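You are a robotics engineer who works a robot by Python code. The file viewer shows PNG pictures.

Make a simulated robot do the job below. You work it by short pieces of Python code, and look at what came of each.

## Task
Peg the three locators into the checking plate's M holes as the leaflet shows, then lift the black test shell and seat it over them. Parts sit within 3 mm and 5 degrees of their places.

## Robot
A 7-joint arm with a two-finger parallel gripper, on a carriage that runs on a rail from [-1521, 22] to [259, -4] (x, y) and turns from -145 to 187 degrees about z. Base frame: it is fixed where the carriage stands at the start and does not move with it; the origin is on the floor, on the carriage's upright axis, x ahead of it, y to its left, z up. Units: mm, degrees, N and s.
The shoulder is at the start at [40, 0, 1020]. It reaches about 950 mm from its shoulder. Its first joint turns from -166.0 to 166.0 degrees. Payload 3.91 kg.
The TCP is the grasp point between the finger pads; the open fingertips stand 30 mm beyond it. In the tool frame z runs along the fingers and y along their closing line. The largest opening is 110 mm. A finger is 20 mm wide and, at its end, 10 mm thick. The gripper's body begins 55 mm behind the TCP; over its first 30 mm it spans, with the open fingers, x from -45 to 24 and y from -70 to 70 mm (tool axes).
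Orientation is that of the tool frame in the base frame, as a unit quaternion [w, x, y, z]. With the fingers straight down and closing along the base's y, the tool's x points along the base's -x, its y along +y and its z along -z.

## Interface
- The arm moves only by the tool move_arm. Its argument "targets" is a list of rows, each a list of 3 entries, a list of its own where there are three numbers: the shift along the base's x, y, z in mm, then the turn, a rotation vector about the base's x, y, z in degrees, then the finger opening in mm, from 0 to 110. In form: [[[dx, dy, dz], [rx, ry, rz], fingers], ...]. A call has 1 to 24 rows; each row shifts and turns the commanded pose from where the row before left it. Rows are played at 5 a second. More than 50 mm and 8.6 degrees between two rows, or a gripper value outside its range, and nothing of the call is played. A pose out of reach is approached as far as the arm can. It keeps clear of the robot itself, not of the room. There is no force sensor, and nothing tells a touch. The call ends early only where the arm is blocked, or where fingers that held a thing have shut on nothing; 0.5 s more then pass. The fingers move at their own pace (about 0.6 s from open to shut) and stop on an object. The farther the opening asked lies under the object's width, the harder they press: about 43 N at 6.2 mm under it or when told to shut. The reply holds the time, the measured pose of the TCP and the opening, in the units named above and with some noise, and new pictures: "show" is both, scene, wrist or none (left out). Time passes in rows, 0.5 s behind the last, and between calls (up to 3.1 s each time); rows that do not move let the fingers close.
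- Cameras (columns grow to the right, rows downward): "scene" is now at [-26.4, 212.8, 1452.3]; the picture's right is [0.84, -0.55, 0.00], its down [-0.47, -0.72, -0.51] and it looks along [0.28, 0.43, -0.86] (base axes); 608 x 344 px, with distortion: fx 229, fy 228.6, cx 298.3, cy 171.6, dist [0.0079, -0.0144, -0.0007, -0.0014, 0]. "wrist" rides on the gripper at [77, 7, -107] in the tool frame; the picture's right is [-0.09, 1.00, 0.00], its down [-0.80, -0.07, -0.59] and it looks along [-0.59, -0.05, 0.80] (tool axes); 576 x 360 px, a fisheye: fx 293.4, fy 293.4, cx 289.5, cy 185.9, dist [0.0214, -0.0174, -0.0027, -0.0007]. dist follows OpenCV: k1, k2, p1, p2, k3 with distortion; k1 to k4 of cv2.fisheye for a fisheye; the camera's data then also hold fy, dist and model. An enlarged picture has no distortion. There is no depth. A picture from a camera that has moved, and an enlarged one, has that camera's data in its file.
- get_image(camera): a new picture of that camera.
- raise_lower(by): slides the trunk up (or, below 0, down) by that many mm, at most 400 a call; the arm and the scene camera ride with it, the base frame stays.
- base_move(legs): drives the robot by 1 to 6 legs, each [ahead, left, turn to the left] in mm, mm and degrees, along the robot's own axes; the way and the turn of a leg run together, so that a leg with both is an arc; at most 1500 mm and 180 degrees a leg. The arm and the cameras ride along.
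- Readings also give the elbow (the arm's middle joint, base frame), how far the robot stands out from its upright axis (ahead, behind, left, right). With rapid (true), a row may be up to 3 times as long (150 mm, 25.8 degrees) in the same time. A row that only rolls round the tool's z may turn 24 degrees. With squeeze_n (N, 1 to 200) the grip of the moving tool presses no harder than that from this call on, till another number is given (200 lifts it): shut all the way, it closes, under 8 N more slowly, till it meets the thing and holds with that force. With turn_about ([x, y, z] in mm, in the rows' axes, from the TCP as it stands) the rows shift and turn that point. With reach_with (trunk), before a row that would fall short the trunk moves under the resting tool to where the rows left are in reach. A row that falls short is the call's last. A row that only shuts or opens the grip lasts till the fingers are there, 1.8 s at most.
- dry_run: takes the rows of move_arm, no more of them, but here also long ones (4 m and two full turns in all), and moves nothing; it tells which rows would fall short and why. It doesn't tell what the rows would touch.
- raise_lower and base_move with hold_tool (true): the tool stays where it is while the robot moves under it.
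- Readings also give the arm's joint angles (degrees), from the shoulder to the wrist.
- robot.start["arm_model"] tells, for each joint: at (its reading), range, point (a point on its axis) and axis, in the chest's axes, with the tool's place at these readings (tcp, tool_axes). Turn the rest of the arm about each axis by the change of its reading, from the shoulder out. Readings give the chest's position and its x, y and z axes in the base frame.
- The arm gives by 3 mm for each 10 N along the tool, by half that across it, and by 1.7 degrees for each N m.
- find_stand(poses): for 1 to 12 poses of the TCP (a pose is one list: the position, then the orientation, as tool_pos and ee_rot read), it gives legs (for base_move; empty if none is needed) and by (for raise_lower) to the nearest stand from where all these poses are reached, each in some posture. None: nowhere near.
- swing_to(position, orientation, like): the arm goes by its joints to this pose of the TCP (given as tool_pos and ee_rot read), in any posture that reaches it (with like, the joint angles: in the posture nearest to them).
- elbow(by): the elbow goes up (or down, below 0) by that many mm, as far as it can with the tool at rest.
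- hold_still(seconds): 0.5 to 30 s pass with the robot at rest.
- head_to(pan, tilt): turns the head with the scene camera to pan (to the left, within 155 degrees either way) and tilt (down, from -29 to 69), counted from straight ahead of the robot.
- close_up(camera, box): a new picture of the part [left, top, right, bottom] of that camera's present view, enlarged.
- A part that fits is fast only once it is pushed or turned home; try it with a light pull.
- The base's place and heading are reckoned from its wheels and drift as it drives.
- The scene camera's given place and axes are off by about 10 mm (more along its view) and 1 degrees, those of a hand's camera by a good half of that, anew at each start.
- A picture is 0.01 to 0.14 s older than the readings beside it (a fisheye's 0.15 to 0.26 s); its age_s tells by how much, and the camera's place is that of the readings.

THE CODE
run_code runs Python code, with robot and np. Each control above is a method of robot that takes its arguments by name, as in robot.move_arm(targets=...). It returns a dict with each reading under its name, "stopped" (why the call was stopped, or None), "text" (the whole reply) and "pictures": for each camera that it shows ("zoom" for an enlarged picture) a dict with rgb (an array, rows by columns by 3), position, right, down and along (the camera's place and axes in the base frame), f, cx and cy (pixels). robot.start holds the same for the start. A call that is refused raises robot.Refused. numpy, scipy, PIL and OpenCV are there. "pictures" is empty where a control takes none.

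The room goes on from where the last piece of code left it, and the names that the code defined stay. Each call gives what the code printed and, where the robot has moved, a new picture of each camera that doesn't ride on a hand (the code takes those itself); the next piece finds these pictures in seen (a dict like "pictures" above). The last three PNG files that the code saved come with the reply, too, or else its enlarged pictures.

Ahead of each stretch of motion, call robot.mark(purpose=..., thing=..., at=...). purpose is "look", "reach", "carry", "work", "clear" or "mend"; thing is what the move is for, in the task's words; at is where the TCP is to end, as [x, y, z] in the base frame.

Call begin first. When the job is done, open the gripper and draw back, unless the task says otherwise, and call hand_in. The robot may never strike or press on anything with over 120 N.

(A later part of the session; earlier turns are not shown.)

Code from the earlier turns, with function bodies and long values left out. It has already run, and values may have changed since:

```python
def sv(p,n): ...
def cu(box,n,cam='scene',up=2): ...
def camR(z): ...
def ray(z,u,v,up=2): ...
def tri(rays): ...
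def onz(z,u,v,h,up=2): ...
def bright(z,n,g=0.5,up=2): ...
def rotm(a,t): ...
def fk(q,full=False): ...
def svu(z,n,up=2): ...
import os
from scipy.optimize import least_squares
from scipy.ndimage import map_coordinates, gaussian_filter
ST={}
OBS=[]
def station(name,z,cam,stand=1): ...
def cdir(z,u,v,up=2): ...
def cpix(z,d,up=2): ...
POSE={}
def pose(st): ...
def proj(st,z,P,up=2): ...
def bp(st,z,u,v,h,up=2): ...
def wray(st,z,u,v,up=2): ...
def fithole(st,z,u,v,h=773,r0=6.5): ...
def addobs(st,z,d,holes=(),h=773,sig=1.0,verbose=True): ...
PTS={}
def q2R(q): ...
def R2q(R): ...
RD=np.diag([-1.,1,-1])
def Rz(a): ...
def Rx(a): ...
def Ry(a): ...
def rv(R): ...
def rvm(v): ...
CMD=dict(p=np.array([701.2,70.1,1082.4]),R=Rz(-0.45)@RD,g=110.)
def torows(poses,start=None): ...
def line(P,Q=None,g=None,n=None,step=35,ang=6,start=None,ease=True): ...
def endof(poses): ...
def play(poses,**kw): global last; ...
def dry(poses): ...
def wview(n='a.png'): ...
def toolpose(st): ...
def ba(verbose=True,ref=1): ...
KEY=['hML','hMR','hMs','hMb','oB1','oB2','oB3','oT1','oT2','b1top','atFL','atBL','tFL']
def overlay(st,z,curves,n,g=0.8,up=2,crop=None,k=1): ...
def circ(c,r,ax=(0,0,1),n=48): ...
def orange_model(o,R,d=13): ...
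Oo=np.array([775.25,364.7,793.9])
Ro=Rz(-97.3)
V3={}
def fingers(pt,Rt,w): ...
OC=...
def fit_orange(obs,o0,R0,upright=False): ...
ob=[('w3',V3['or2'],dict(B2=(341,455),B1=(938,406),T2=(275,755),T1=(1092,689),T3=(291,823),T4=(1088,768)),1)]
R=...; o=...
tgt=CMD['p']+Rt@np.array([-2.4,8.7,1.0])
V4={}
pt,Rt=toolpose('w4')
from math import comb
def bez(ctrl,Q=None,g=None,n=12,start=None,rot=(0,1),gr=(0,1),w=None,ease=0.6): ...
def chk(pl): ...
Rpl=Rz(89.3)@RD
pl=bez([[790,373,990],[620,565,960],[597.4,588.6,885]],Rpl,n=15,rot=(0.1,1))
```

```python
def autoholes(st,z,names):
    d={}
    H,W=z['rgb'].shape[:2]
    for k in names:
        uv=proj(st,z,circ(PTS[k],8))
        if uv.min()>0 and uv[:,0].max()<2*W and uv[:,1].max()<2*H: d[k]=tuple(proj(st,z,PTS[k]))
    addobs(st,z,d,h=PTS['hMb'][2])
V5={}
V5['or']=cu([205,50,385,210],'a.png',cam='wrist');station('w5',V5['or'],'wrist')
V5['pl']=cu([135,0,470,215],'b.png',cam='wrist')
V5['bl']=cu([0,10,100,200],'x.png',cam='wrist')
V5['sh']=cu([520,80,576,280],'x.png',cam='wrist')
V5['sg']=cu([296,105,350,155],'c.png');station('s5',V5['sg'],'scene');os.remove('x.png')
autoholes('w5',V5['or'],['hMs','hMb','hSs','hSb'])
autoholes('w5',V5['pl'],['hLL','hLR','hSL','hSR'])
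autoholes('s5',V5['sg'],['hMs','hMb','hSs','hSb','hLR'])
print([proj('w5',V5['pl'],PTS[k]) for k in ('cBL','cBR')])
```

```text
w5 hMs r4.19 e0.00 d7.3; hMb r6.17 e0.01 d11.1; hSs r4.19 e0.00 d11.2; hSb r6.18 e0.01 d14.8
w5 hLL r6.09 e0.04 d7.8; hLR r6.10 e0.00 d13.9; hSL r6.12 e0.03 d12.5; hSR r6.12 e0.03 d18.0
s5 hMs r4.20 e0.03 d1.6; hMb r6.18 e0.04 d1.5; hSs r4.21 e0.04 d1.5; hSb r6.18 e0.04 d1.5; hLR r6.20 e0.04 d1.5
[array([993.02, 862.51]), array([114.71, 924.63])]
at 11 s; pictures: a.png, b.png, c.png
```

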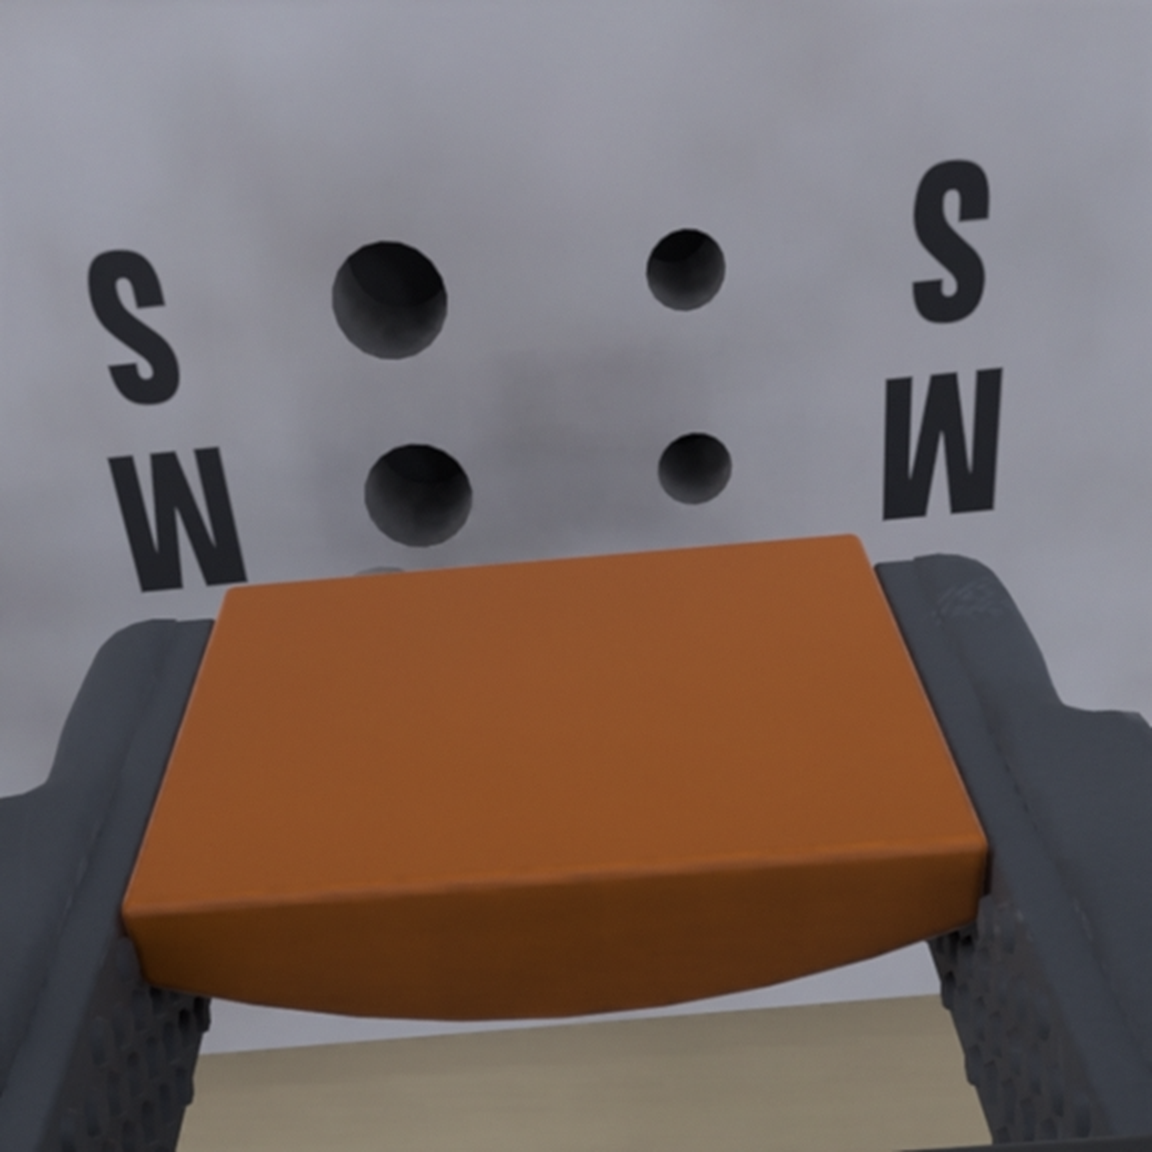

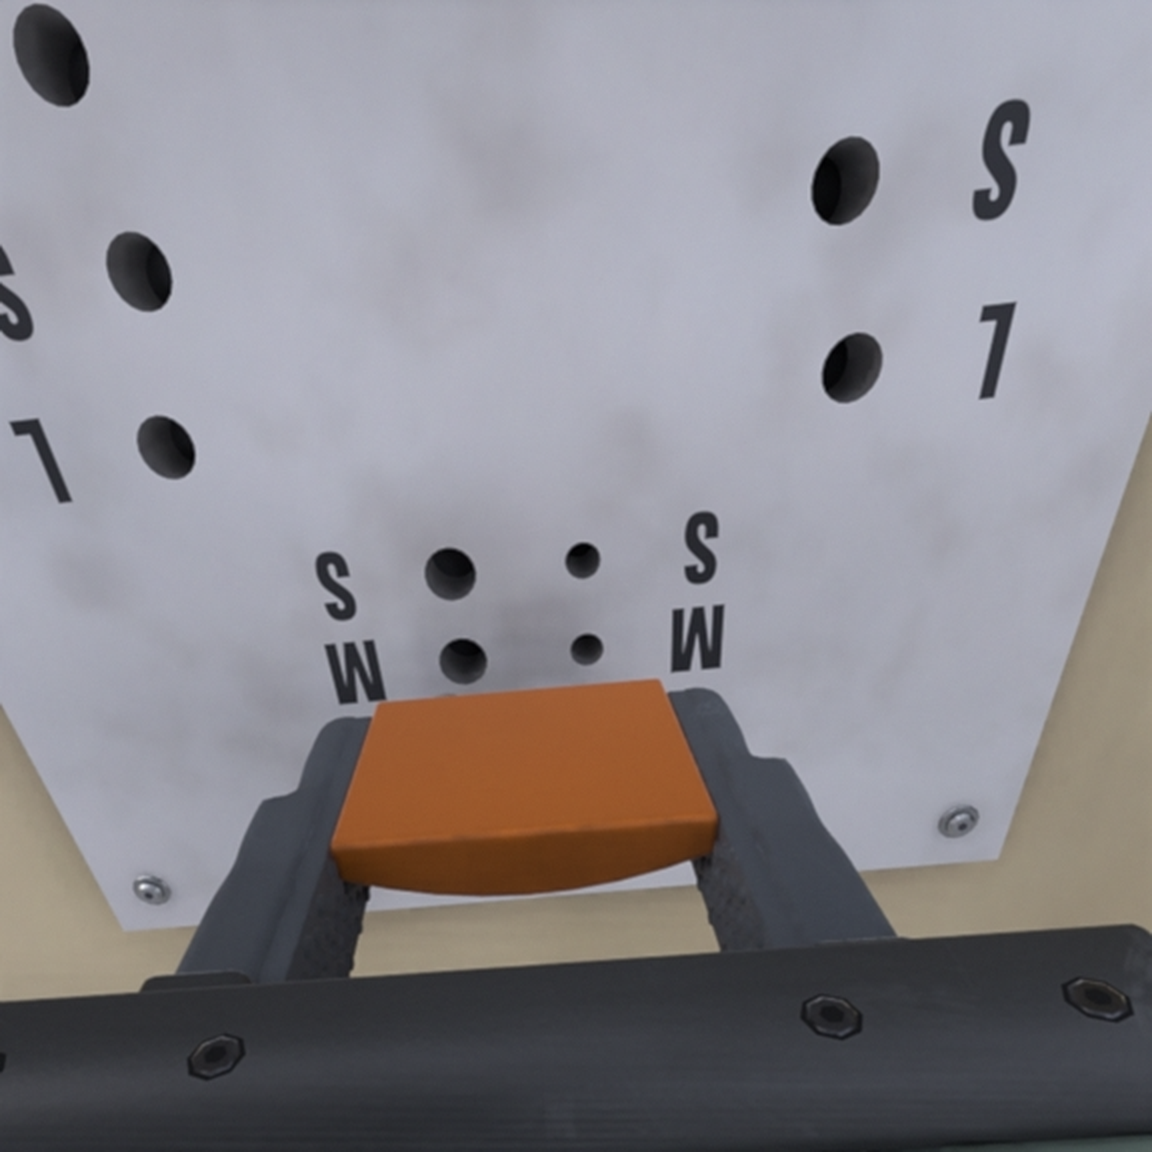

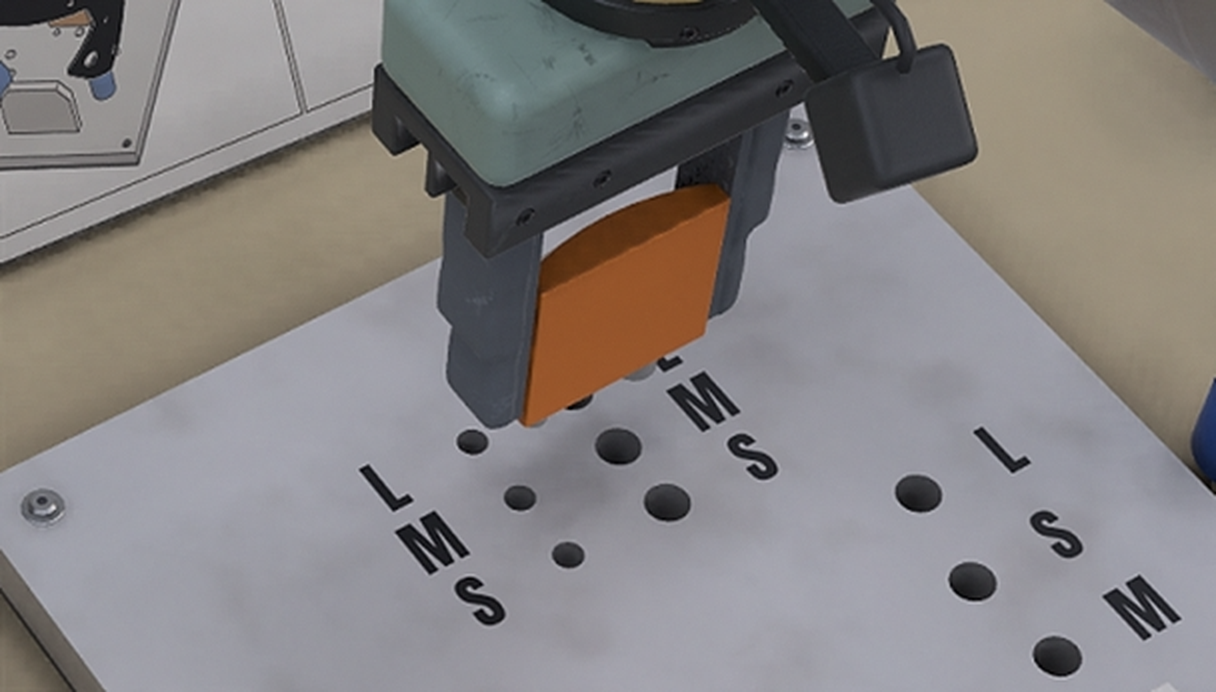

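```python
autoholes('w5',V5['pl'],['hMR'])
addobs('w5',V5['pl'],dict(cBL=(998,858),cBR=(123,930)))
autoholes('s5',V5['sg'],['hLs','hSR','hMR'])
SIGN=np.array([.7,.7,.7,.12,.12,.12])
ba(KEY[:4])
ob=[('w5',V5['or'],dict(B2=(228,589),B1=(857,534),T2=(123,913),T1=(988,843)),1),('s5',V5['sg'],dict(B1=(526,428),B2=(704,333),T1=(540,297),T2=(729,199)),2)]
o,R=fit_orange(ob,np.array([597,577,848.]),Rz(-0.7))
print(o,rv(R))
pt,Rt=toolpose('w5');print('tool',pt,rv(Rt@Rpl.T))
for k,x in (('hMs',-16),('hMb',16)): print(k,PTS[k]-(o+R@[x,12,-16]))
print(np.degrees(np.arctan2(*(PTS['hMb']-PTS['hMs'])[1::-1])),np.linalg.norm(PTS['hMb']-PTS['hMs']),np.linalg.norm(PTS['cFL']-PTS['cFR']),np.linalg.norm(PTS['cFL']-PTS['cBL']))
hs=[(circ(PTS['hMs'],4.2),2),(circ(PTS['hMb'],6.2),2)]
overlay('w5',V5['or'],orange_model(o,R,12)+hs,'a.png');overlay('s5',V5['sg'],orange_model(o,R,12)+hs,'b.png',crop=(420,170,820,540),k=2)
```

```text
s5 hLs r4.20 e0.03 d1.7; hSR r6.20 e0.04 d1.7; hMR r6.21 e0.04 d1.6
rms 0.46 worst [('s1', 'oB2', 2.2), ('s0', 'oT2', 1.9), ('w1', 'cFR', 1.5), ('s1', 'oT3', 1.4), ('s2', 'aBL', 1.3)]
scene [ 11.81  -4.99 -12.42  -0.51   0.5   -0.53] [1.3  1.52 1.51 0.1  0.1  0.12]
wrist [-2.28  3.74  7.09  0.3   0.45  0.37] [0.36 0.4  0.92 0.09 0.1  0.1 ]
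base [[ 0.59 -0.92  0.1 ]]
  s0 [ 0.25 -0.04 -0.37  0.02  0.04 -0.05]
  w0 [-0.24 -0.01  0.03  0.04 -0.04  0.08]
  s1 [ 0.12  0.2  -0.02 -0.03 -0.01  0.02]
  w1 [-0.16  0.11  0.34  0.11  0.02  0.26]
  w2 [ 0.5   0.18 -0.72 -0.09  0.02  0.3 ]
  s2 [-0.11 -0.09  0.14 -0.02 -0.02  0.02]
  w5 [-0.21 -0.24  0.29 -0.05  0.07 -0.64]
  s5 [-0.15 -0.12  0.31 -0.   -0.02  0.02]
hML [524.75 476.07 800.81] [0.62 0.69 1.24]
hMR [668.14 474.31 800.81] [0.63 0.64 1.24]
hMb [614.05 590.36 800.81] [0.7  0.83 1.24]
hMs [581.96 590.71 800.81] [0.7  0.83 1.24]
res [ 3.2  2.4 -1.7 -0.5 10.8 -0.4 -2.9 -2.9  1.  -3.2  5.2  3.1  3.2 -7.7  6.3 -1.1 -0.  -0. ]
[598.91 578.95 849.2 ] [-0.32 -0.46 -1.06]
tool [599.21 588.08 886.17] [ 0.19 -0.09 -0.55]
hMs [ -1.31  -0.45 -32.19]
hMb [ -1.2   -0.21 -32.45]
-0.6238985546188414 32.09750844104951 280.85838219103886 300.2581602426621
at 11 s; pictures: a.png, b.png
```

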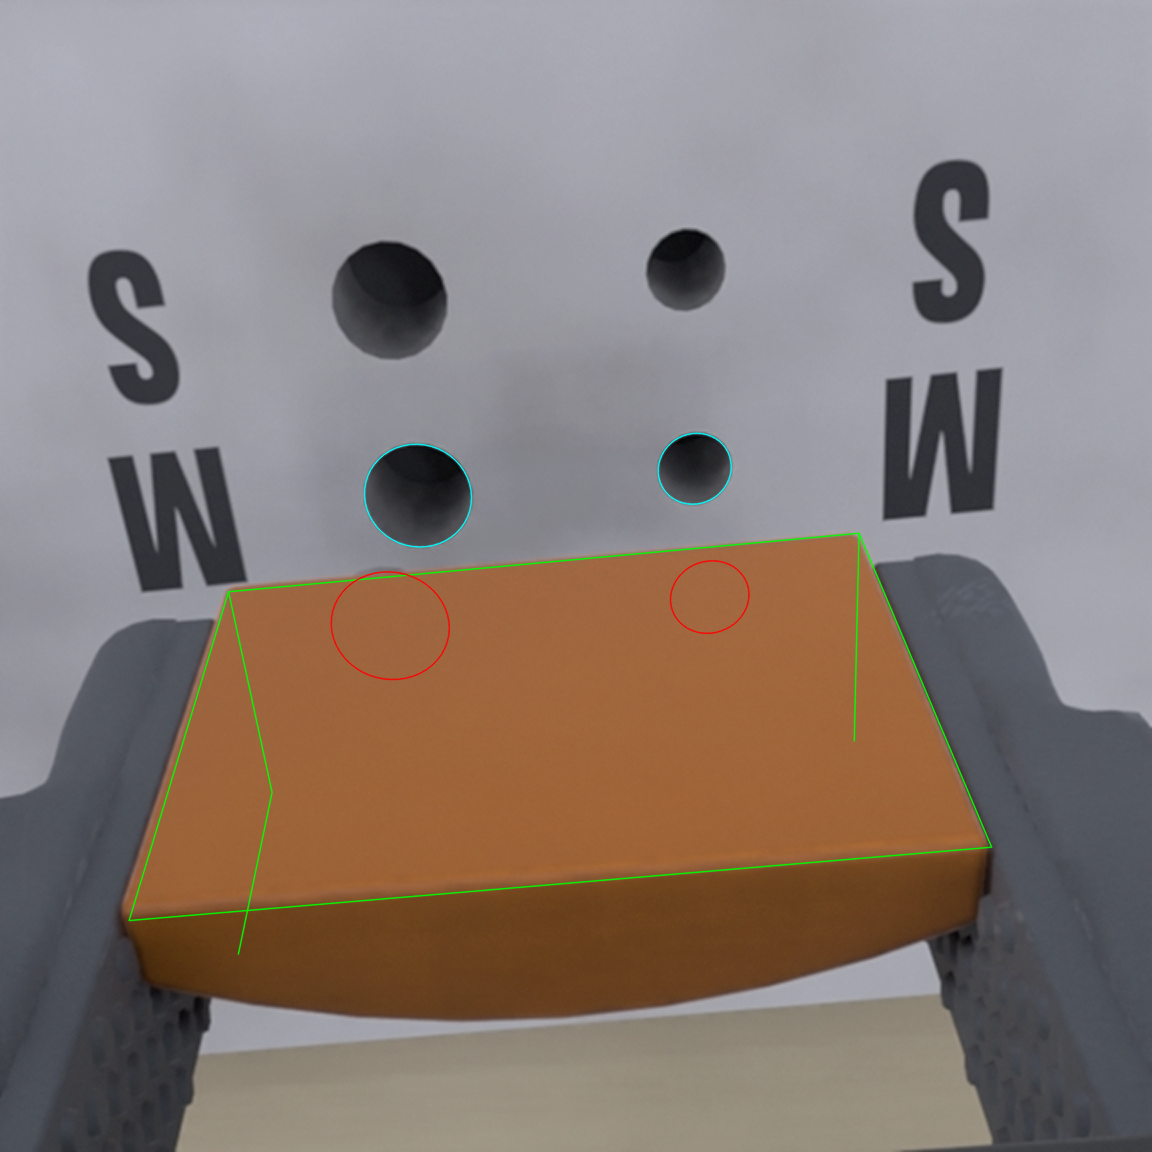

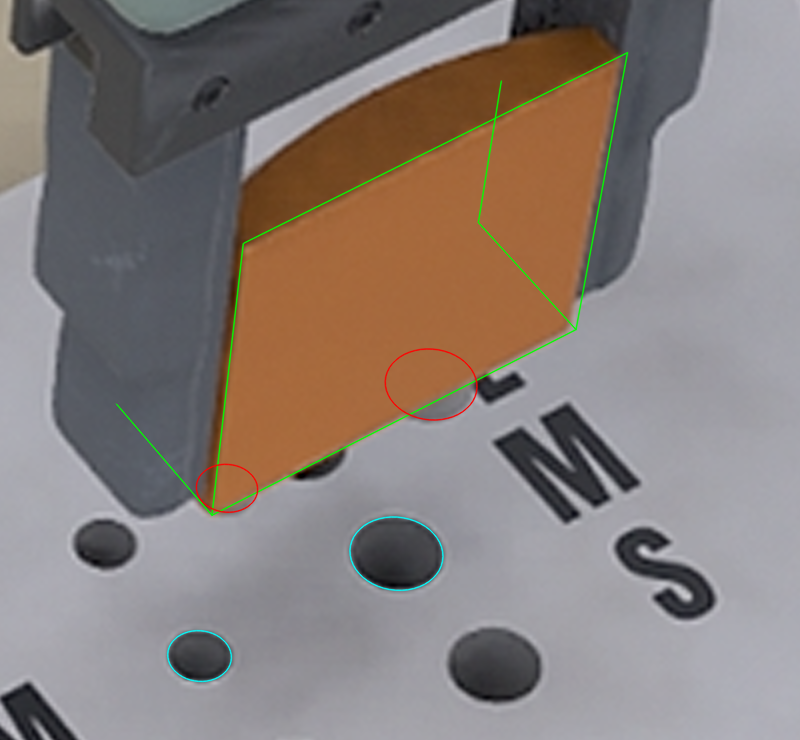

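```python
def setsig():
    global SIGN
    sts=[s for s in ST if any(o[0]==s for o in OBS)]
    SIGN=np.array([[.4,.4,.4,.05,.05,.05] if ST[s]['cam']=='scene' else ST[s].get('sig',[.9,.9,.9,.15,.15,.45]) for s in sts])
setsig();ba(KEY[:4])
def edgepts(st,z,A,B,chan,n=25,w=5,sign=0):
    a=np.asarray(z['rgb']).astype(float);I=gaussian_filter(a@np.array(chan),0.7)
    t=np.linspace(0.08,0.92,n)[:,None];uv=proj(st,z,np.array(A)*(1-t)+np.array(B)*t,1);d=uv[-1]-uv[0];d/=np.linalg.norm(d);nn=np.array([-d[1],d[0]])
    s=np.linspace(-w,w,101);Q=uv[:,None]+s[None,:,None]*nn
    G=np.gradient(map_coordinates(I,[Q[...,1],Q[...,0]],order=3,mode='nearest'),axis=1)
    return Q[np.arange(n),np.argmax(np.abs(G) if sign==0 else sign*G,1)]
def fit_or_edges(views,o0,R0,Rt):
    E=[]
    for st,z,edges in views:
        for A,B in edges:
            q=edgepts(st,z,o0+R0@A,o0+R0@B,[1,0,-1]);p,Rc=pose(st);E.append((p,cdir(z,q[:,0],q[:,1],1)@Rc.T,np.array(A,float),np.array(B,float)))
    def f(x):
        R=rvm(x[3:6])@R0;o=o0+x[:3];e=[];S=np.array([1+x[6]/28,1,1])
        for p,D,A,B in E:
            a=o+R@(A*S);l=R@(B-A);nn=np.cross(D,l);nn/=np.linalg.norm(nn,axis=1)[:,None];e.append(nn@(a-p)/0.3)
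        rel=rv(Rt.T@R@np.array([[0,-1,0],[-1,0,0],[0,0,-1]]).T)
        return np.concatenate(e+[rel/[0.2,0.5,0.3],[x[6]/0.3]])
    s=least_squares(f,np.zeros(7),loss='soft_l1');print('edge rms',np.sqrt((s.fun[:-4]**2).mean())*0.3,s.fun[-4:]);return o0+s.x[:3],rvm(s.x[3:6])@R0
EB=([-28,0,0],[28,0,0]);EL=([-28,0,0],[-28,0,48]);ER=([28,0,0],[28,0,48])
pt,Rt=toolpose('w5')
o,R=fit_or_edges([('w5',V5['or'],[EB,EL,ER]),('s5',V5['sg'],[EB,ER])],o,R,Rt)
print(o,rv(R),'in tool',(o-pt)@Rt,'tool',pt,rv(Rt@Rpl.T))
for k,x in (('hMs',-16),('hMb',16)): print(k,PTS[k]-(o+R@[x,12,-16]))
overlay('w5',V5['or'],orange_model(o,R,12),'a.png',crop=(100,500,1020,960));overlay('s5',V5['sg'],orange_model(o,R,12),'b.png',crop=(480,170,780,470),k=3)
OinT=((o-pt)@Rt,Rt.T@R)
```

```text
rms 0.43 worst [('s1', 'oB2', 2.2), ('s0', 'oT2', 1.7), ('s1', 'oT3', 1.5), ('w1', 'cFR', 1.5), ('s2', 'aBL', 1.3)]
scene [ 11.81  -6.51 -12.54  -0.6    0.49  -0.45] [1.35 1.51 1.64 0.08 0.09 0.13]
wrist [-2.16  3.93  7.29  0.37  0.4   0.38] [0.42 0.42 0.96 0.1  0.13 0.16]
base [[ 0.07 -0.11  0.02]]
  s0 [ 0.06 -0.01 -0.16  0.01  0.02  0.  ]
  w0 [-0.31  0.05  0.23  0.07 -0.05  0.12]
  s1 [ 0.04  0.08 -0.02 -0.01 -0.01  0.  ]
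  w1 [-0.04  0.13  0.23  0.14  0.05  0.26]
  w2 [ 0.51  0.08 -0.8  -0.1   0.05  0.29]
  s2 [-0.01 -0.05  0.05 -0.01 -0.01 -0.  ]
  w5 [-0.35 -0.2   0.23 -0.03  0.06 -0.8 ]
  s5 [-0.05 -0.03  0.15  0.01 -0.01  0.  ]
hML [524.73 476.35 800.77] [0.76 0.82 1.36]
hMR [668.04 474.25 800.77] [0.76 0.78 1.36]
hMb [614.18 590.36 800.77] [0.88 0.99 1.37]
hMs [582.11 590.82 800.77] [0.88 1.   1.37]
edge rms 0.2916254208383975 [-0.07  1.85 -3.81  2.48]
[599.38 580.25 847.01] [-0.72 -0.07 -0.28] in tool [ 8.03 -0.22 39.09] tool [599.29 588.14 886.13] [ 0.21 -0.1  -0.72]
hMs [ -1.35  -1.31 -30.06]
hMb [ -1.28  -1.61 -30.1 ]
at 11 s; pictures: a.png, b.png
```

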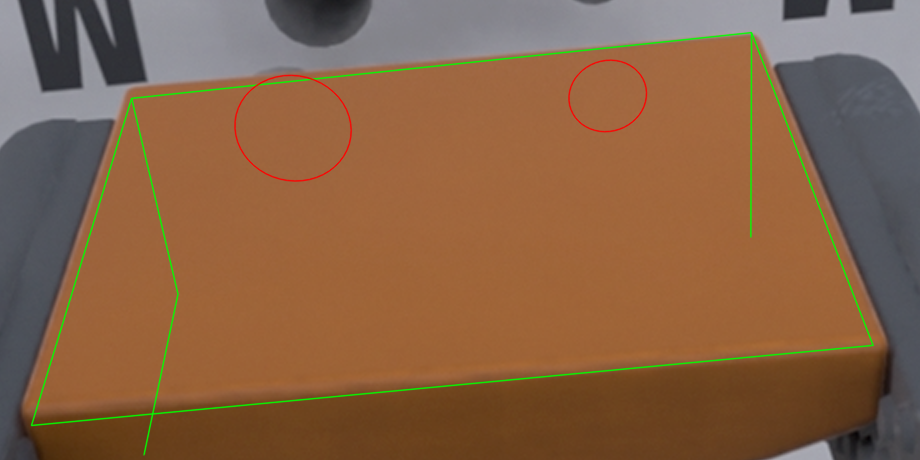

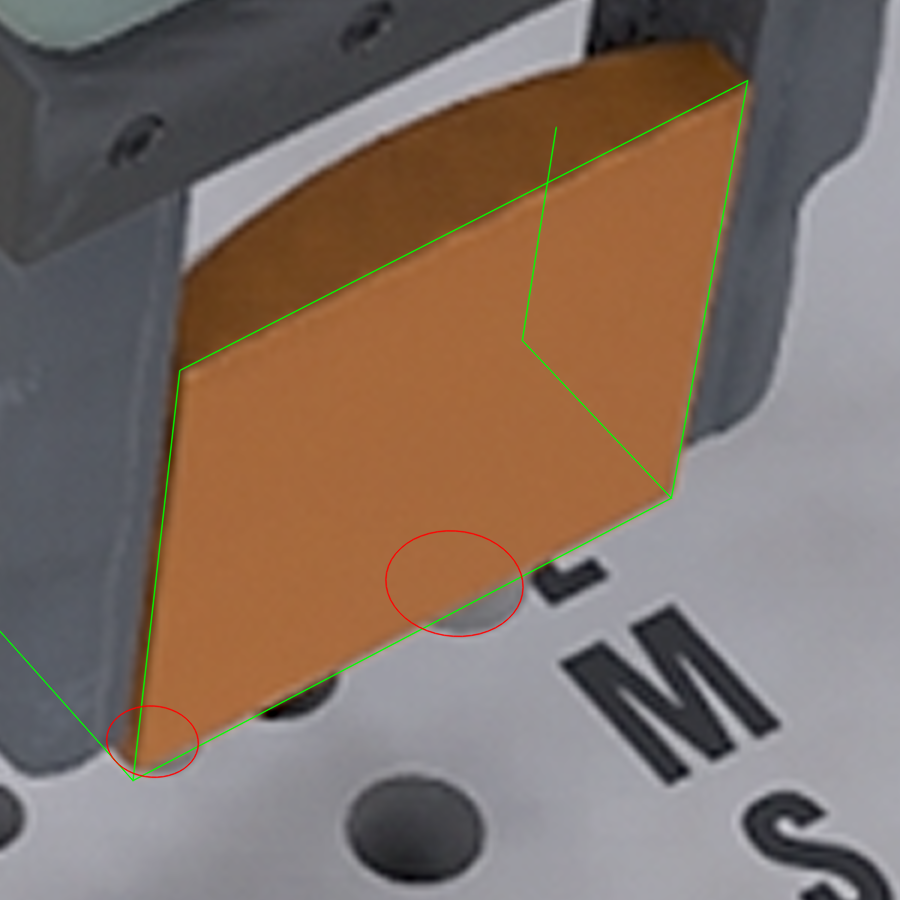

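```python
def soft(e,c=1.0): return np.sign(e)*np.sqrt(2*c*c*(np.sqrt(1+(e/c)**2)-1))
def lsq(f,x0):
    x0=np.array(x0,float);s=least_squares(lambda y:f(y-100+x0),np.full(len(x0),100.),method='lm');s.x=s.x-100+x0;return s
def fit_or_edges(views,o0,R0,Rt):
    E=[]
    for st,z,edges in views:
        for A,B in edges:
            q=edgepts(st,z,o0+R0@A,o0+R0@B,[1,0,-1],w=7);p,Rc=pose(st);E.append((p,cdir(z,q[:,0],q[:,1],1)@Rc.T,np.array(A,float),np.array(B,float)))
    def f(x):
        R=rvm(x[3:6])@R0;o=o0+x[:3];e=[];S=np.array([1+x[6]/28,1,1])
        for p,D,A,B in E:
            a=o+R@(A*S);l=R@(B-A);nn=np.cross(D,l);nn/=np.linalg.norm(nn,axis=1)[:,None];e.append(soft(nn@(a-p)/0.3))
        rel=rv(Rt.T@R@np.array([[0,-1,0],[-1,0,0],[0,0,-1]]).T)
        return np.concatenate(e+[rel/[0.2,0.5,0.3],[x[6]/0.3]])
    s=lsq(f,np.zeros(7));print('edge rms',np.sqrt((s.fun[:-4].reshape(len(E),-1)**2).mean(1))*0.3,s.fun[-4:]);return o0+s.x[:3],rvm(s.x[3:6])@R0
o,R=fit_or_edges([('w5',V5['or'],[EB,EL,ER]),('s5',V5['sg'],[EB,ER])],np.array([599,579,849.]),Rz(-1.3),Rt)
print(o,rv(R),'in tool',(o-pt)@Rt,'tool',pt,rv(Rt@Rpl.T))
for k,x in (('hMs',-16),('hMb',16)): print(k,PTS[k]-(o+R@[x,12,-16]))
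overlay('w5',V5['or'],orange_model(o,R,12),'a.png',crop=(100,500,1020,960));overlay('s5',V5['sg'],orange_model(o,R,12),'b.png',crop=(480,170,780,470),k=3)
OinT=((o-pt)@Rt,Rt.T@R)
```

```text
edge rms [0.36 0.08 0.23 0.21 0.28] [ 0.33  1.65 -2.49  2.09]
[599.28 580.16 847.11] [-0.62 -0.15 -0.67] in tool [ 8.12 -0.12 38.98] tool [599.29 588.14 886.13] [ 0.21 -0.1  -0.72]
hMs [ -1.36  -1.36 -30.17]
hMb [ -1.29  -1.44 -30.26]
at 11 s; pictures: a.png, b.png
```

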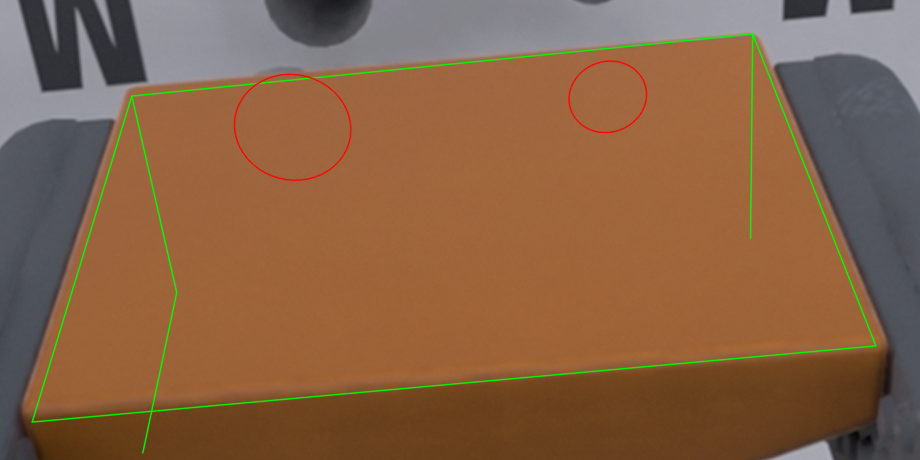

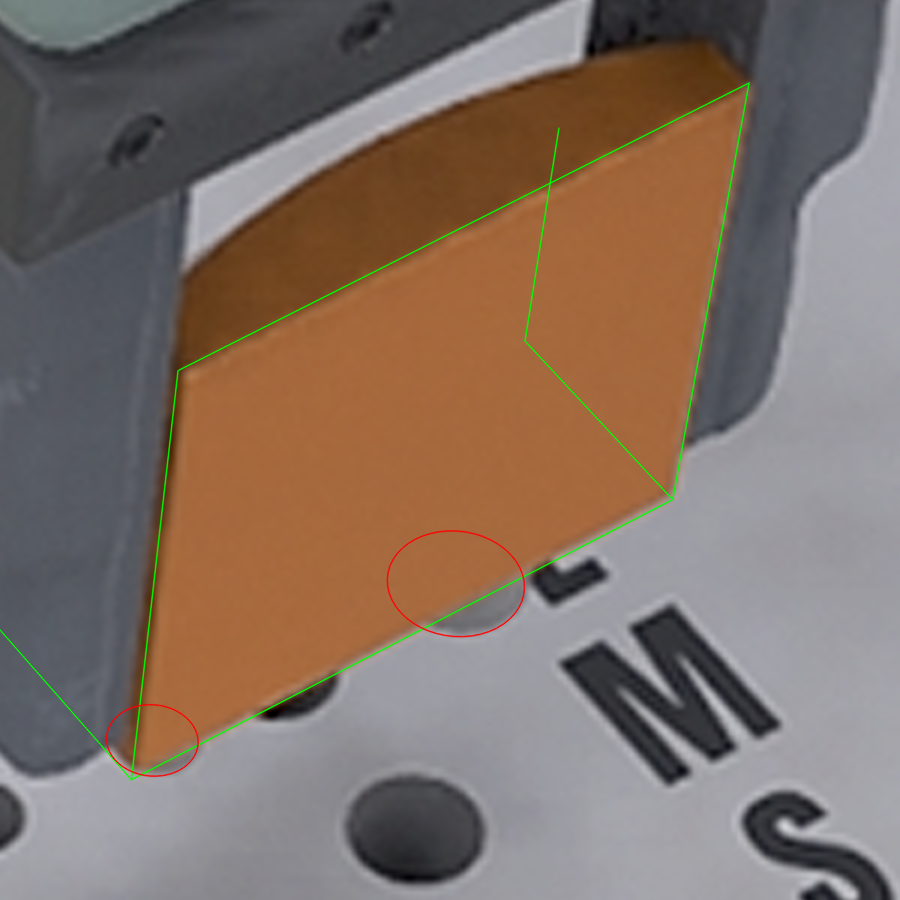

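```python
def fit_or_edges(views,o0,R0,pt,Rt,dz=36.5):
    E=[]
    for st,z,edges in views:
        for A,B in edges:
            q=edgepts(st,z,o0+R0@A,o0+R0@B,[1,0,-1],w=7);p,Rc=pose(st);E.append((p,cdir(z,q[:,0],q[:,1],1)@Rc.T,np.array(A,float),np.array(B,float)))
    def f(x):
        R=rvm(x[3:6])@R0;o=o0+x[:3];e=[];S=np.array([1+x[6]/28,1,1])
        for p,D,A,B in E:
            a=o+R@(A*S);l=R@(B-A);nn=np.cross(D,l);nn/=np.linalg.norm(nn,axis=1)[:,None];e.append(soft(nn@(a-p)/0.3))
        rel=rv(Rt.T@R@np.array([[0,-1,0],[-1,0,0],[0,0,-1]]).T)
        return np.concatenate(e+[rel/[0.2,0.3,0.3],[x[6]/0.2,(((o-pt)@Rt)[2]-dz)/0.7]])
    s=lsq(f,np.zeros(7));print('edge rms',np.sqrt((s.fun[:-5].reshape(len(E),-1)**2).mean(1))*0.3,s.fun[-5:]);return o0+s.x[:3],rvm(s.x[3:6])@R0
o,R=fit_or_edges([('w5',V5['or'],[EB,EL,ER]),('s5',V5['sg'],[EB])],np.array([599,579,849.]),Rz(-1.3),pt,Rt)
print(o,rv(R),'in tool',(o-pt)@Rt)
OinT=((o-pt)@Rt,Rt.T@R)
off=(PTS['hMs']+PTS['hMb'])/2-(o+R@[0,12,-16]);dyaw=-0.82-rv(R)[2];print(off,dyaw)
assert abs(off[0])<2 and abs(off[1])<1.5 and abs(dyaw)<1.2
play(line(CMD['p']+off+[0,0,3],Rz(dyaw)@CMD['R'],n=3))
V6={}
V6['or']=cu([205,50,385,210],'a.png',cam='wrist');station('w6',V6['or'],'wrist')
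V6['pl']=cu([115,0,470,235],'b.png',cam='wrist')
V6['sg']=cu([296,112,350,162],'c.png');station('s6',V6['sg'],'scene')
```

```text
edge rms [0.1  0.02 0.02 0.17] [ 0.53  0.15 -0.78 -0.82 -0.76]
[599.13 578.47 850.13] [ 0.16 -0.2  -1.18] in tool [ 9.8  -0.02 35.97]
[ -1.3    0.07 -33.39] 0.36425901588732656
t 11.5 stopped None | pos [595.9, 589.0, 854.1] err [-0.2   0.33 -0.51] roterr [-0.   -0.16  0.17] grip 55.4 q [-49.8, 58.1, 26.6, 64.1, -25.4, 63.0, -13.5] chest [250.2, -3.3, 1020.1]
at 12 s; pictures: scene, a.png, b.png, c.png
```

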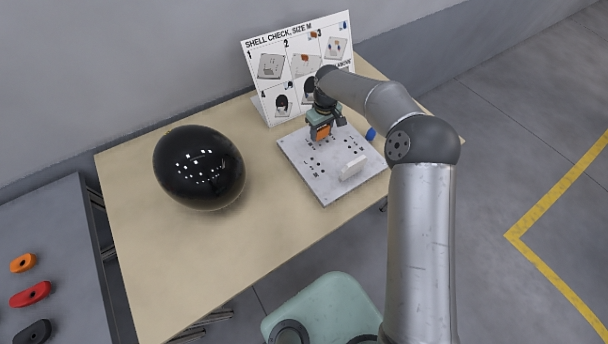

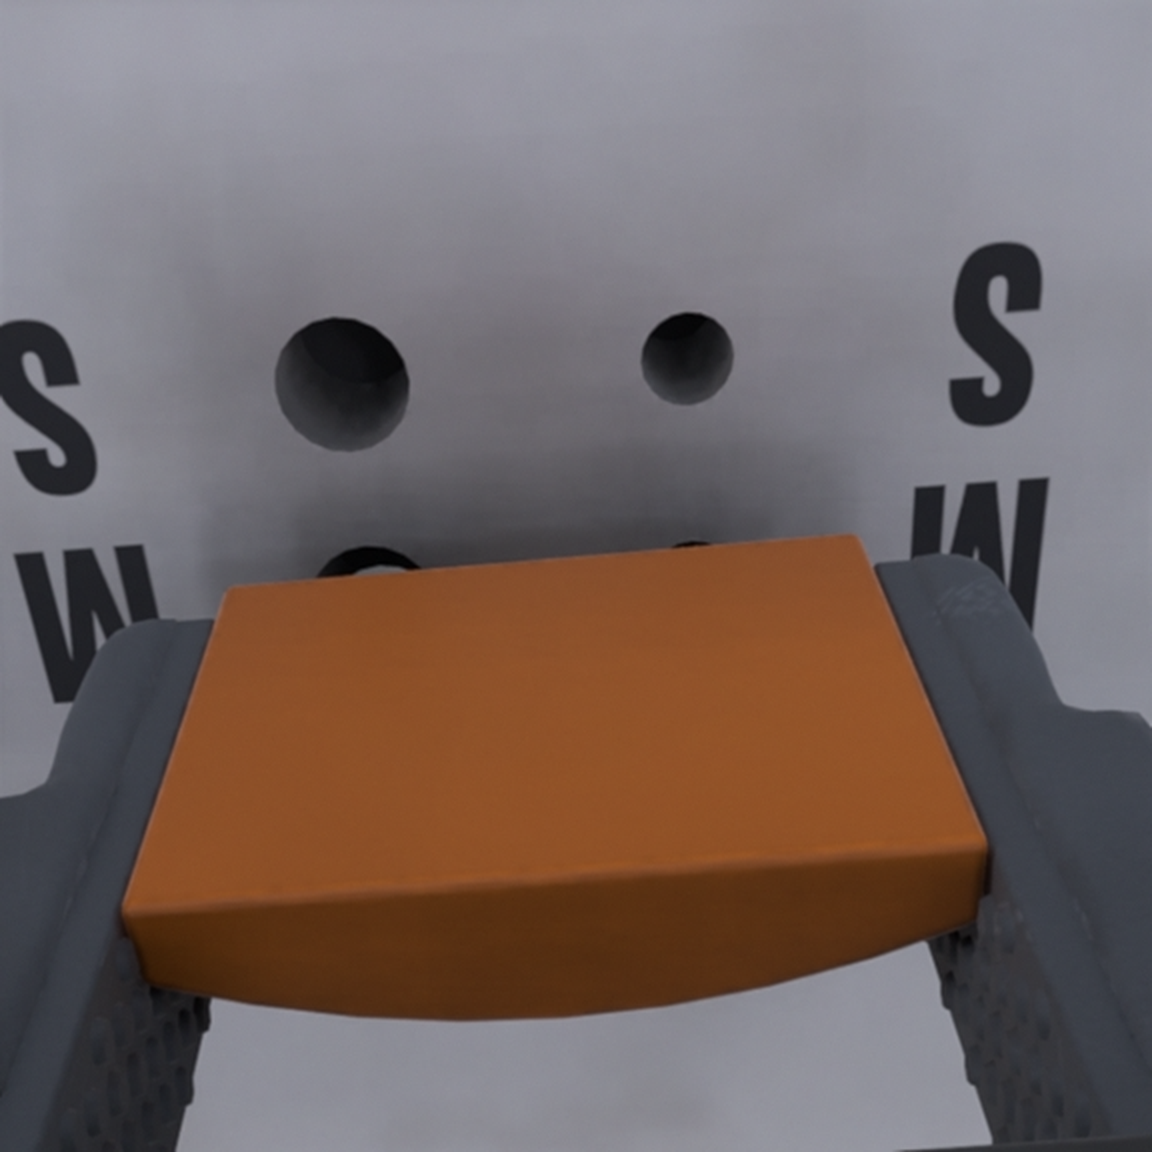

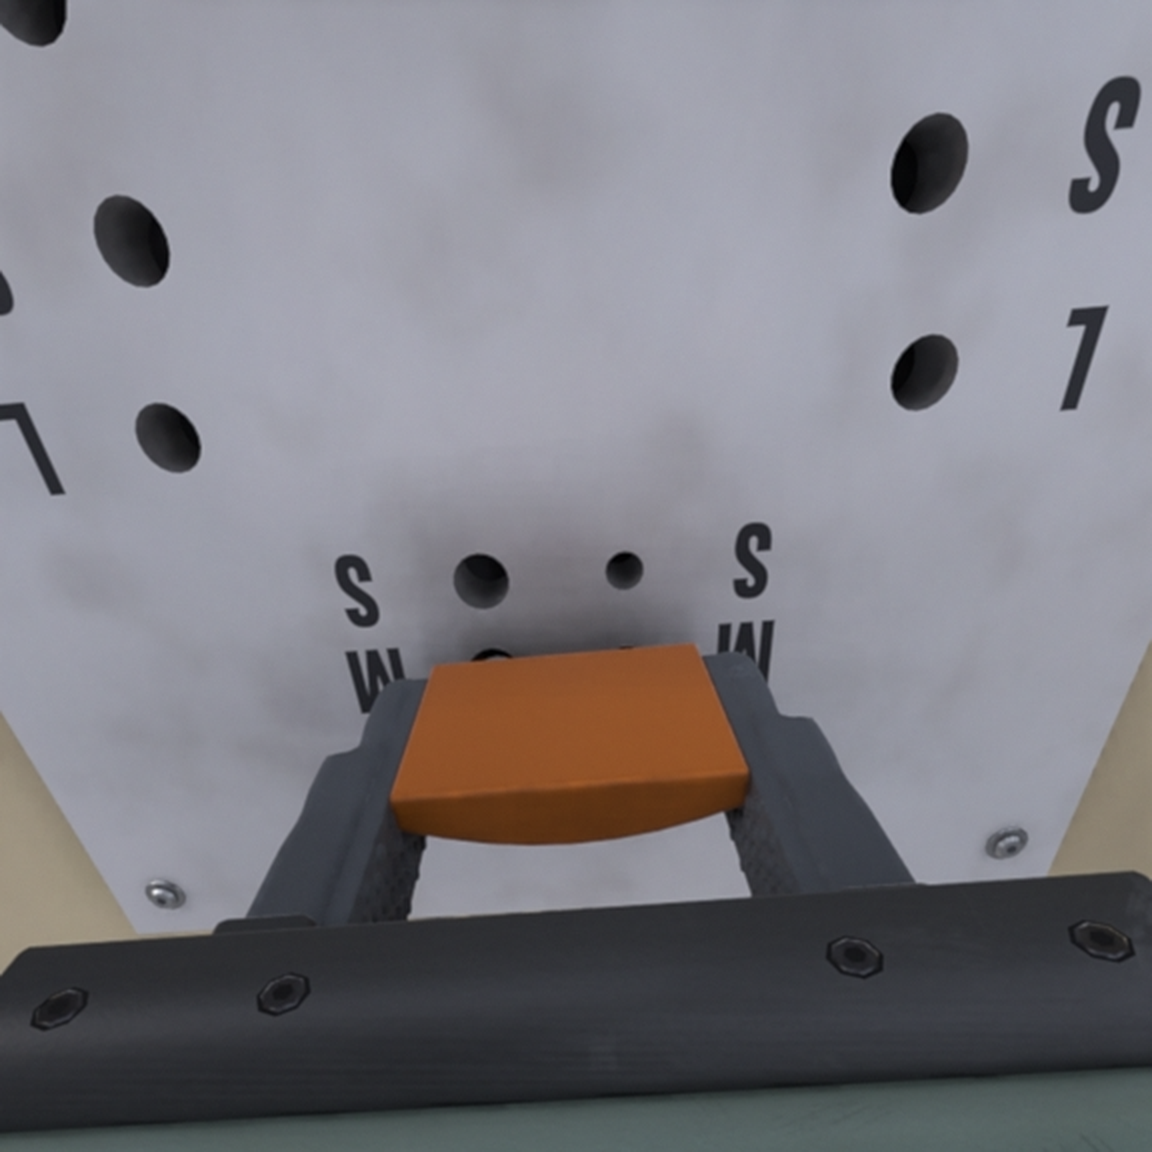

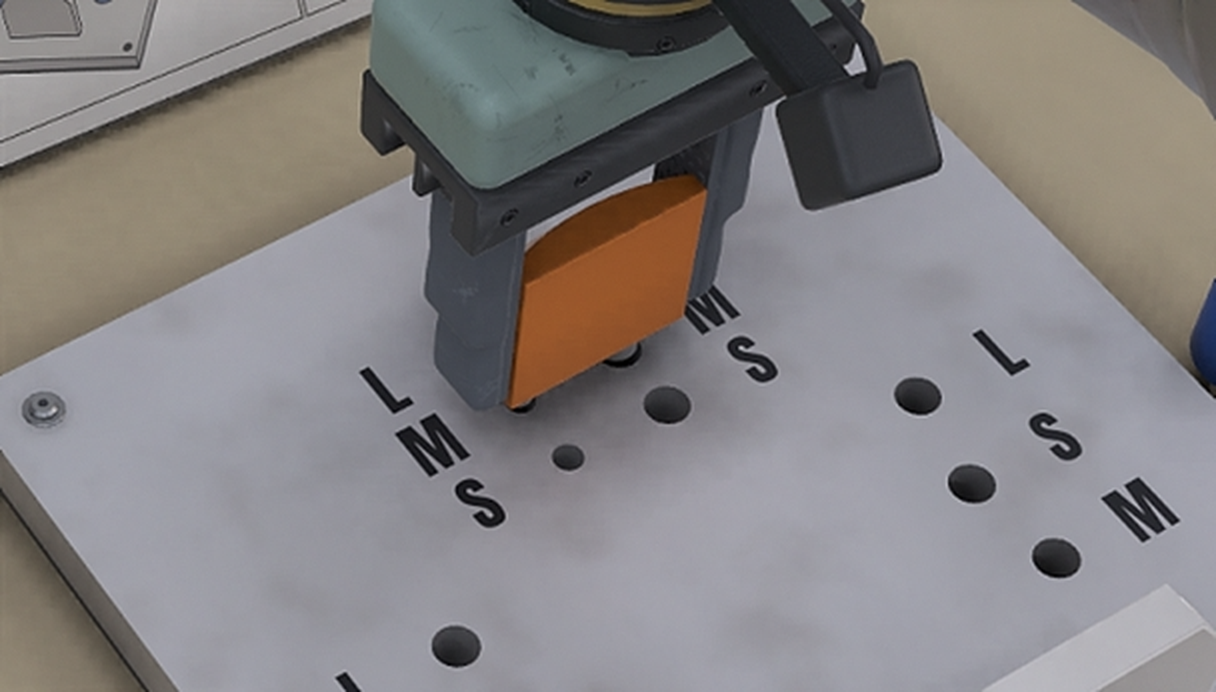

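```python
def locate(st,verbose=True):
    "pose of one station from its observations of known points"
    POSE.pop(st,None);p0,R0=pose(st);ob=[o for o in OBS if o[0]==st and o[1] in PTS]
    D=np.array([o[2] for o in ob]);P=np.array([PTS[o[1]] for o in ob]);S=np.array([o[3] for o in ob])
    sg=[.4,.4,.4,.05,.05,.05] if ST[st]['cam']=='scene' else [1.5,1.5,1.5,.3,.3,.5]
    def f(x):
        d=(P-p0-x[:3])@(rvm(x[3:])@R0);d/=np.linalg.norm(d,axis=1)[:,None]
        return np.concatenate([soft((np.cross(d,D)/S[:,None]).ravel(),2),x/sg])
    s=lsq(f,np.zeros(6));POSE[st]=(p0+s.x[:3],rvm(s.x[3:])@R0)
    if verbose: print(st,'corr',s.x,'rms',np.sqrt((s.fun[:-6]**2).mean()).round(2))
autoholes('w6',V6['or'],['hSs','hSb']);autoholes('w6',V6['pl'],['hLL','hLR','hSL','hSR']);locate('w6')
pt,Rt=toolpose('w6');o=pt+Rt@OinT[0];R=Rt@OinT[1];print(pt,rv(R))
for k,x in (('hMs',-16),('hMb',16)): print(k,PTS[k]-(o+R@[x,12,-16]))
```

```text
w6 hSs r4.23 e0.00 d6.4; hSb r6.22 e0.03 d8.0
w6 hLL r6.15 e0.03 d2.4; hLR r6.14 e0.00 d5.9; hSL r6.17 e0.00 d3.6; hSR r6.17 e0.04 d7.5
w6 corr [ 0.06  0.69 -0.2  -0.01  0.06  0.19] rms 0.09
[596.52 589.06 854.93] [ 0.11 -0.2   0.22]
hMs [ 1.5  -0.52 -2.13]
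hMb [ 1.57 -1.09 -2.24]
at 12 s; pictures: none, as the robot has not moved
```

```python
NST=[6]
def wloc(names,box=[115,0,470,235],n=None):
    NST[0]+=1;st=f'w{NST[0]}'
    z=robot.close_up(camera='wrist',box=box)['pictures']['zoom'];station(st,z,'wrist')
    if n: svu(z,n)
    autoholes(st,z,names);locate(st);return st,z
def orcheck():
    global pt,Rt,o,R
    st,z=wloc(['hSs','hSb','hLL','hLR','hSL','hSR'])
    pt,Rt=toolpose(st);o=pt+Rt@OinT[0];R=Rt@OinT[1]
    off=(PTS['hMs']+PTS['hMb'])/2-(o+R@[0,12,-16]);dyaw=-0.82-rv(R)[2];print('tool',pt,'off',off,'dyaw',round(dyaw,2));return off,dyaw
off,dyaw=orcheck()
play(line(CMD['p']+[off[0]*0.8,off[1]*0.8,-0.5],Rz(dyaw*0.8)@CMD['R'],n=1))
off,dyaw=orcheck()
z=cu([245,100,335,150],'a.png',cam='wrist',up=1)
```

```text
w7 hSs r4.12 e0.00 d2.9; hSb r6.14 e0.00 d3.8; hLL r6.15 e0.04 d2.4; hLR r6.15 e0.03 d6.0; hSL r6.17 e0.03 d3.6; hSR r6.17 e0.03 d7.5
w7 corr [-0.29  0.55 -0.2   0.04 -0.04  0.2 ] rms 0.15
tool [596.35 589.02 855.  ] off [ 1.61 -0.81 -2.25] dyaw -1.05
t 12.1 stopped None | pos [597.6, 588.4, 854.3] err [0.21 0.38 0.19] roterr [-0.32  0.17  0.04] grip 55.4 q [-49.9, 58.4, 26.4, 63.4, -25.0, 63.7, -12.9] chest [250.2, -3.3, 1020.1]
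w8 hSs r4.13 e0.03 d10.7; hSb r6.14 e0.01 d10.2; hLL r6.15 e0.04 d14.4; hLR r6.15 e0.04 d12.2; hSL r6.17 e0.03 d18.1; hSR r6.17 e0.03 d15.5
w8 corr [ 2.22  0.32 -0.23  0.06 -0.15  0.41] rms 0.17
tool [597.85 588.8  854.14] off [ 0.27 -0.26 -1.38] dyaw -0.26
at 12 s; pictures: scene, a.png
```

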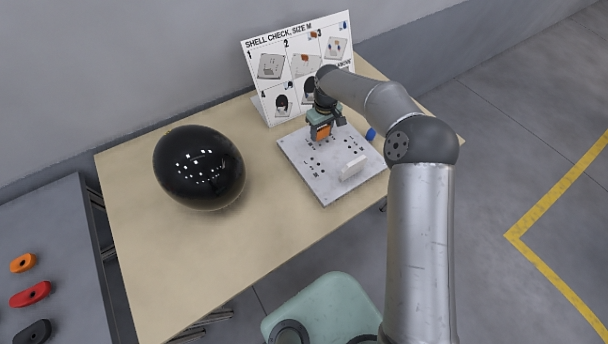

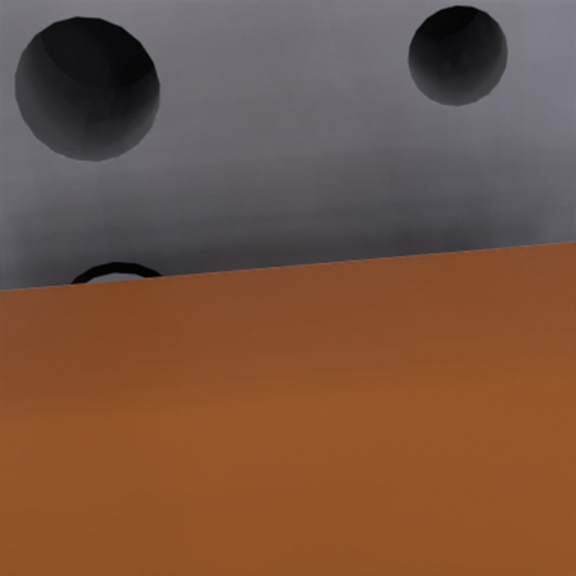

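```python
robot.mark(purpose='work',thing='orange locator',at=[598,588.5,837])
play(line(CMD['p']+[0.2,-0.2,-8],n=2,ease=False))
off,dyaw=orcheck()
if off[2]>5:
    play(line(CMD['p']+[0,0,-(16-off[2])-7],n=4))
    off,dyaw=orcheck()
z=cu([205,50,385,210],'a.png',cam='wrist',up=1)
z=cu([296,112,350,162],'c.png',up=1)
```

```text
t 12.9 stopped None | pos [597.4, 588.7, 846.4] err [-0.19  0.88  0.29] roterr [-0.32  0.17  0.04] grip 55.4 q [-49.9, 59.1, 26.2, 63.6, -25.2, 62.9, -12.9] chest [250.2, -3.3, 1020.1]
w9 hSs r4.17 e0.00 d8.1; hSb r6.19 e0.03 d7.1; hLL r6.20 e0.03 d14.5; hLR r6.21 e0.04 d10.2; hSL r6.21 e0.04 d19.6; hSR r6.22 e0.03 d15.6
w9 corr [ 1.29  1.43 -1.17  0.05 -0.02  0.23] rms 0.19
tool [598.17 588.56 845.15] off [-0.03 -0.05  7.6 ] dyaw -0.08
t 13.9 stopped None | pos [596.9, 588.3, 837.8] err [-0.69  0.48  7.09] roterr [0.   0.16 0.04] grip 55.4 q [-50.0, 59.8, 26.0, 63.7, -25.4, 61.9, -12.9] chest [250.5, -3.4, 1019.9]
w10 hSs r4.18 e0.02 d2.9; hSb r6.19 e0.03 d1.8; hLL r6.20 e0.04 d7.0; hLR r6.20 e0.03 d4.0; hSL r6.23 e0.03 d9.8; hSR r6.23 e0.04 d7.2
w10 corr [ 0.68  0.2  -1.04  0.08 -0.03  0.28] rms 0.16
tool [598.34 588.55 837.25] off [-0.22 -0.29 15.5 ] dyaw -0.16
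at 14 s; pictures: scene, a.png, c.png
```

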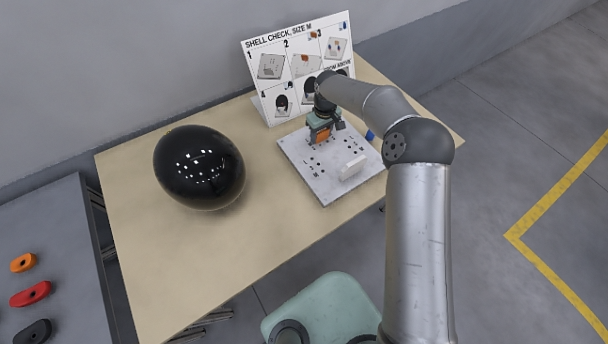

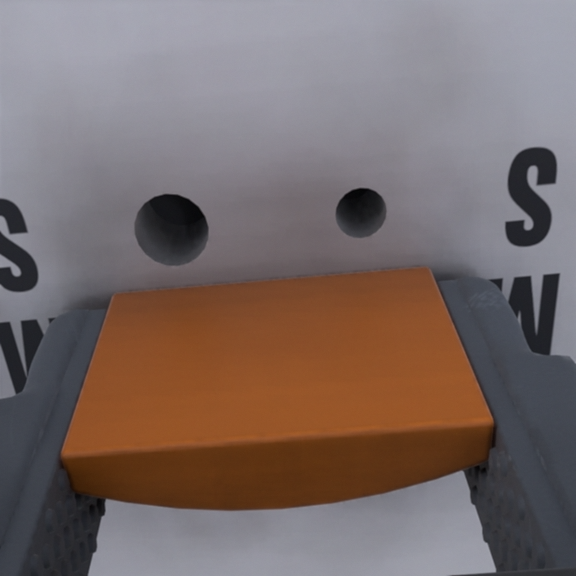

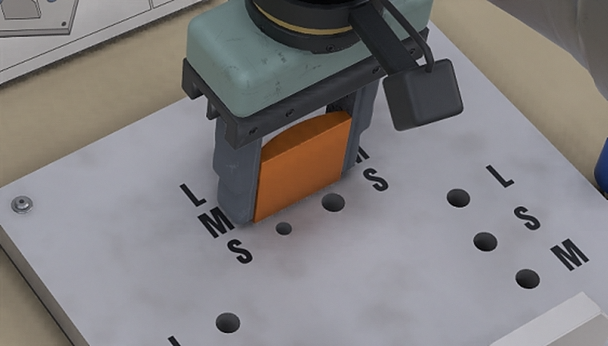

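```python
play(line(CMD['p']+[0,0,7.3+2.0],n=2))
off,dyaw=orcheck()
```

```text
t 14.7 stopped None | pos [599.2, 588.0, 839.7] err [ 1.61  0.18 -0.31] roterr [0.08 0.08 0.04] grip 55.4 q [-49.9, 59.3, 26.0, 64.1, -25.3, 61.9, -12.8] chest [250.3, -3.4, 1019.9]
w11 hSs r4.22 e0.01 d9.9; hSb r6.25 e0.00 d8.8; hLL r6.26 e0.04 d21.7; hLR r6.26 e0.03 d17.0; hSL r6.29 e0.03 d31.6; hSR r6.29 e0.04 d26.5
w11 corr [ 1.02  2.25 -2.46  0.13 -0.05  0.24] rms 0.18
tool [598.26 588.43 838.56] off [-0.21 -0.19 14.18] dyaw -0.12
at 15 s; pictures: scene, 076_zoom.png
```

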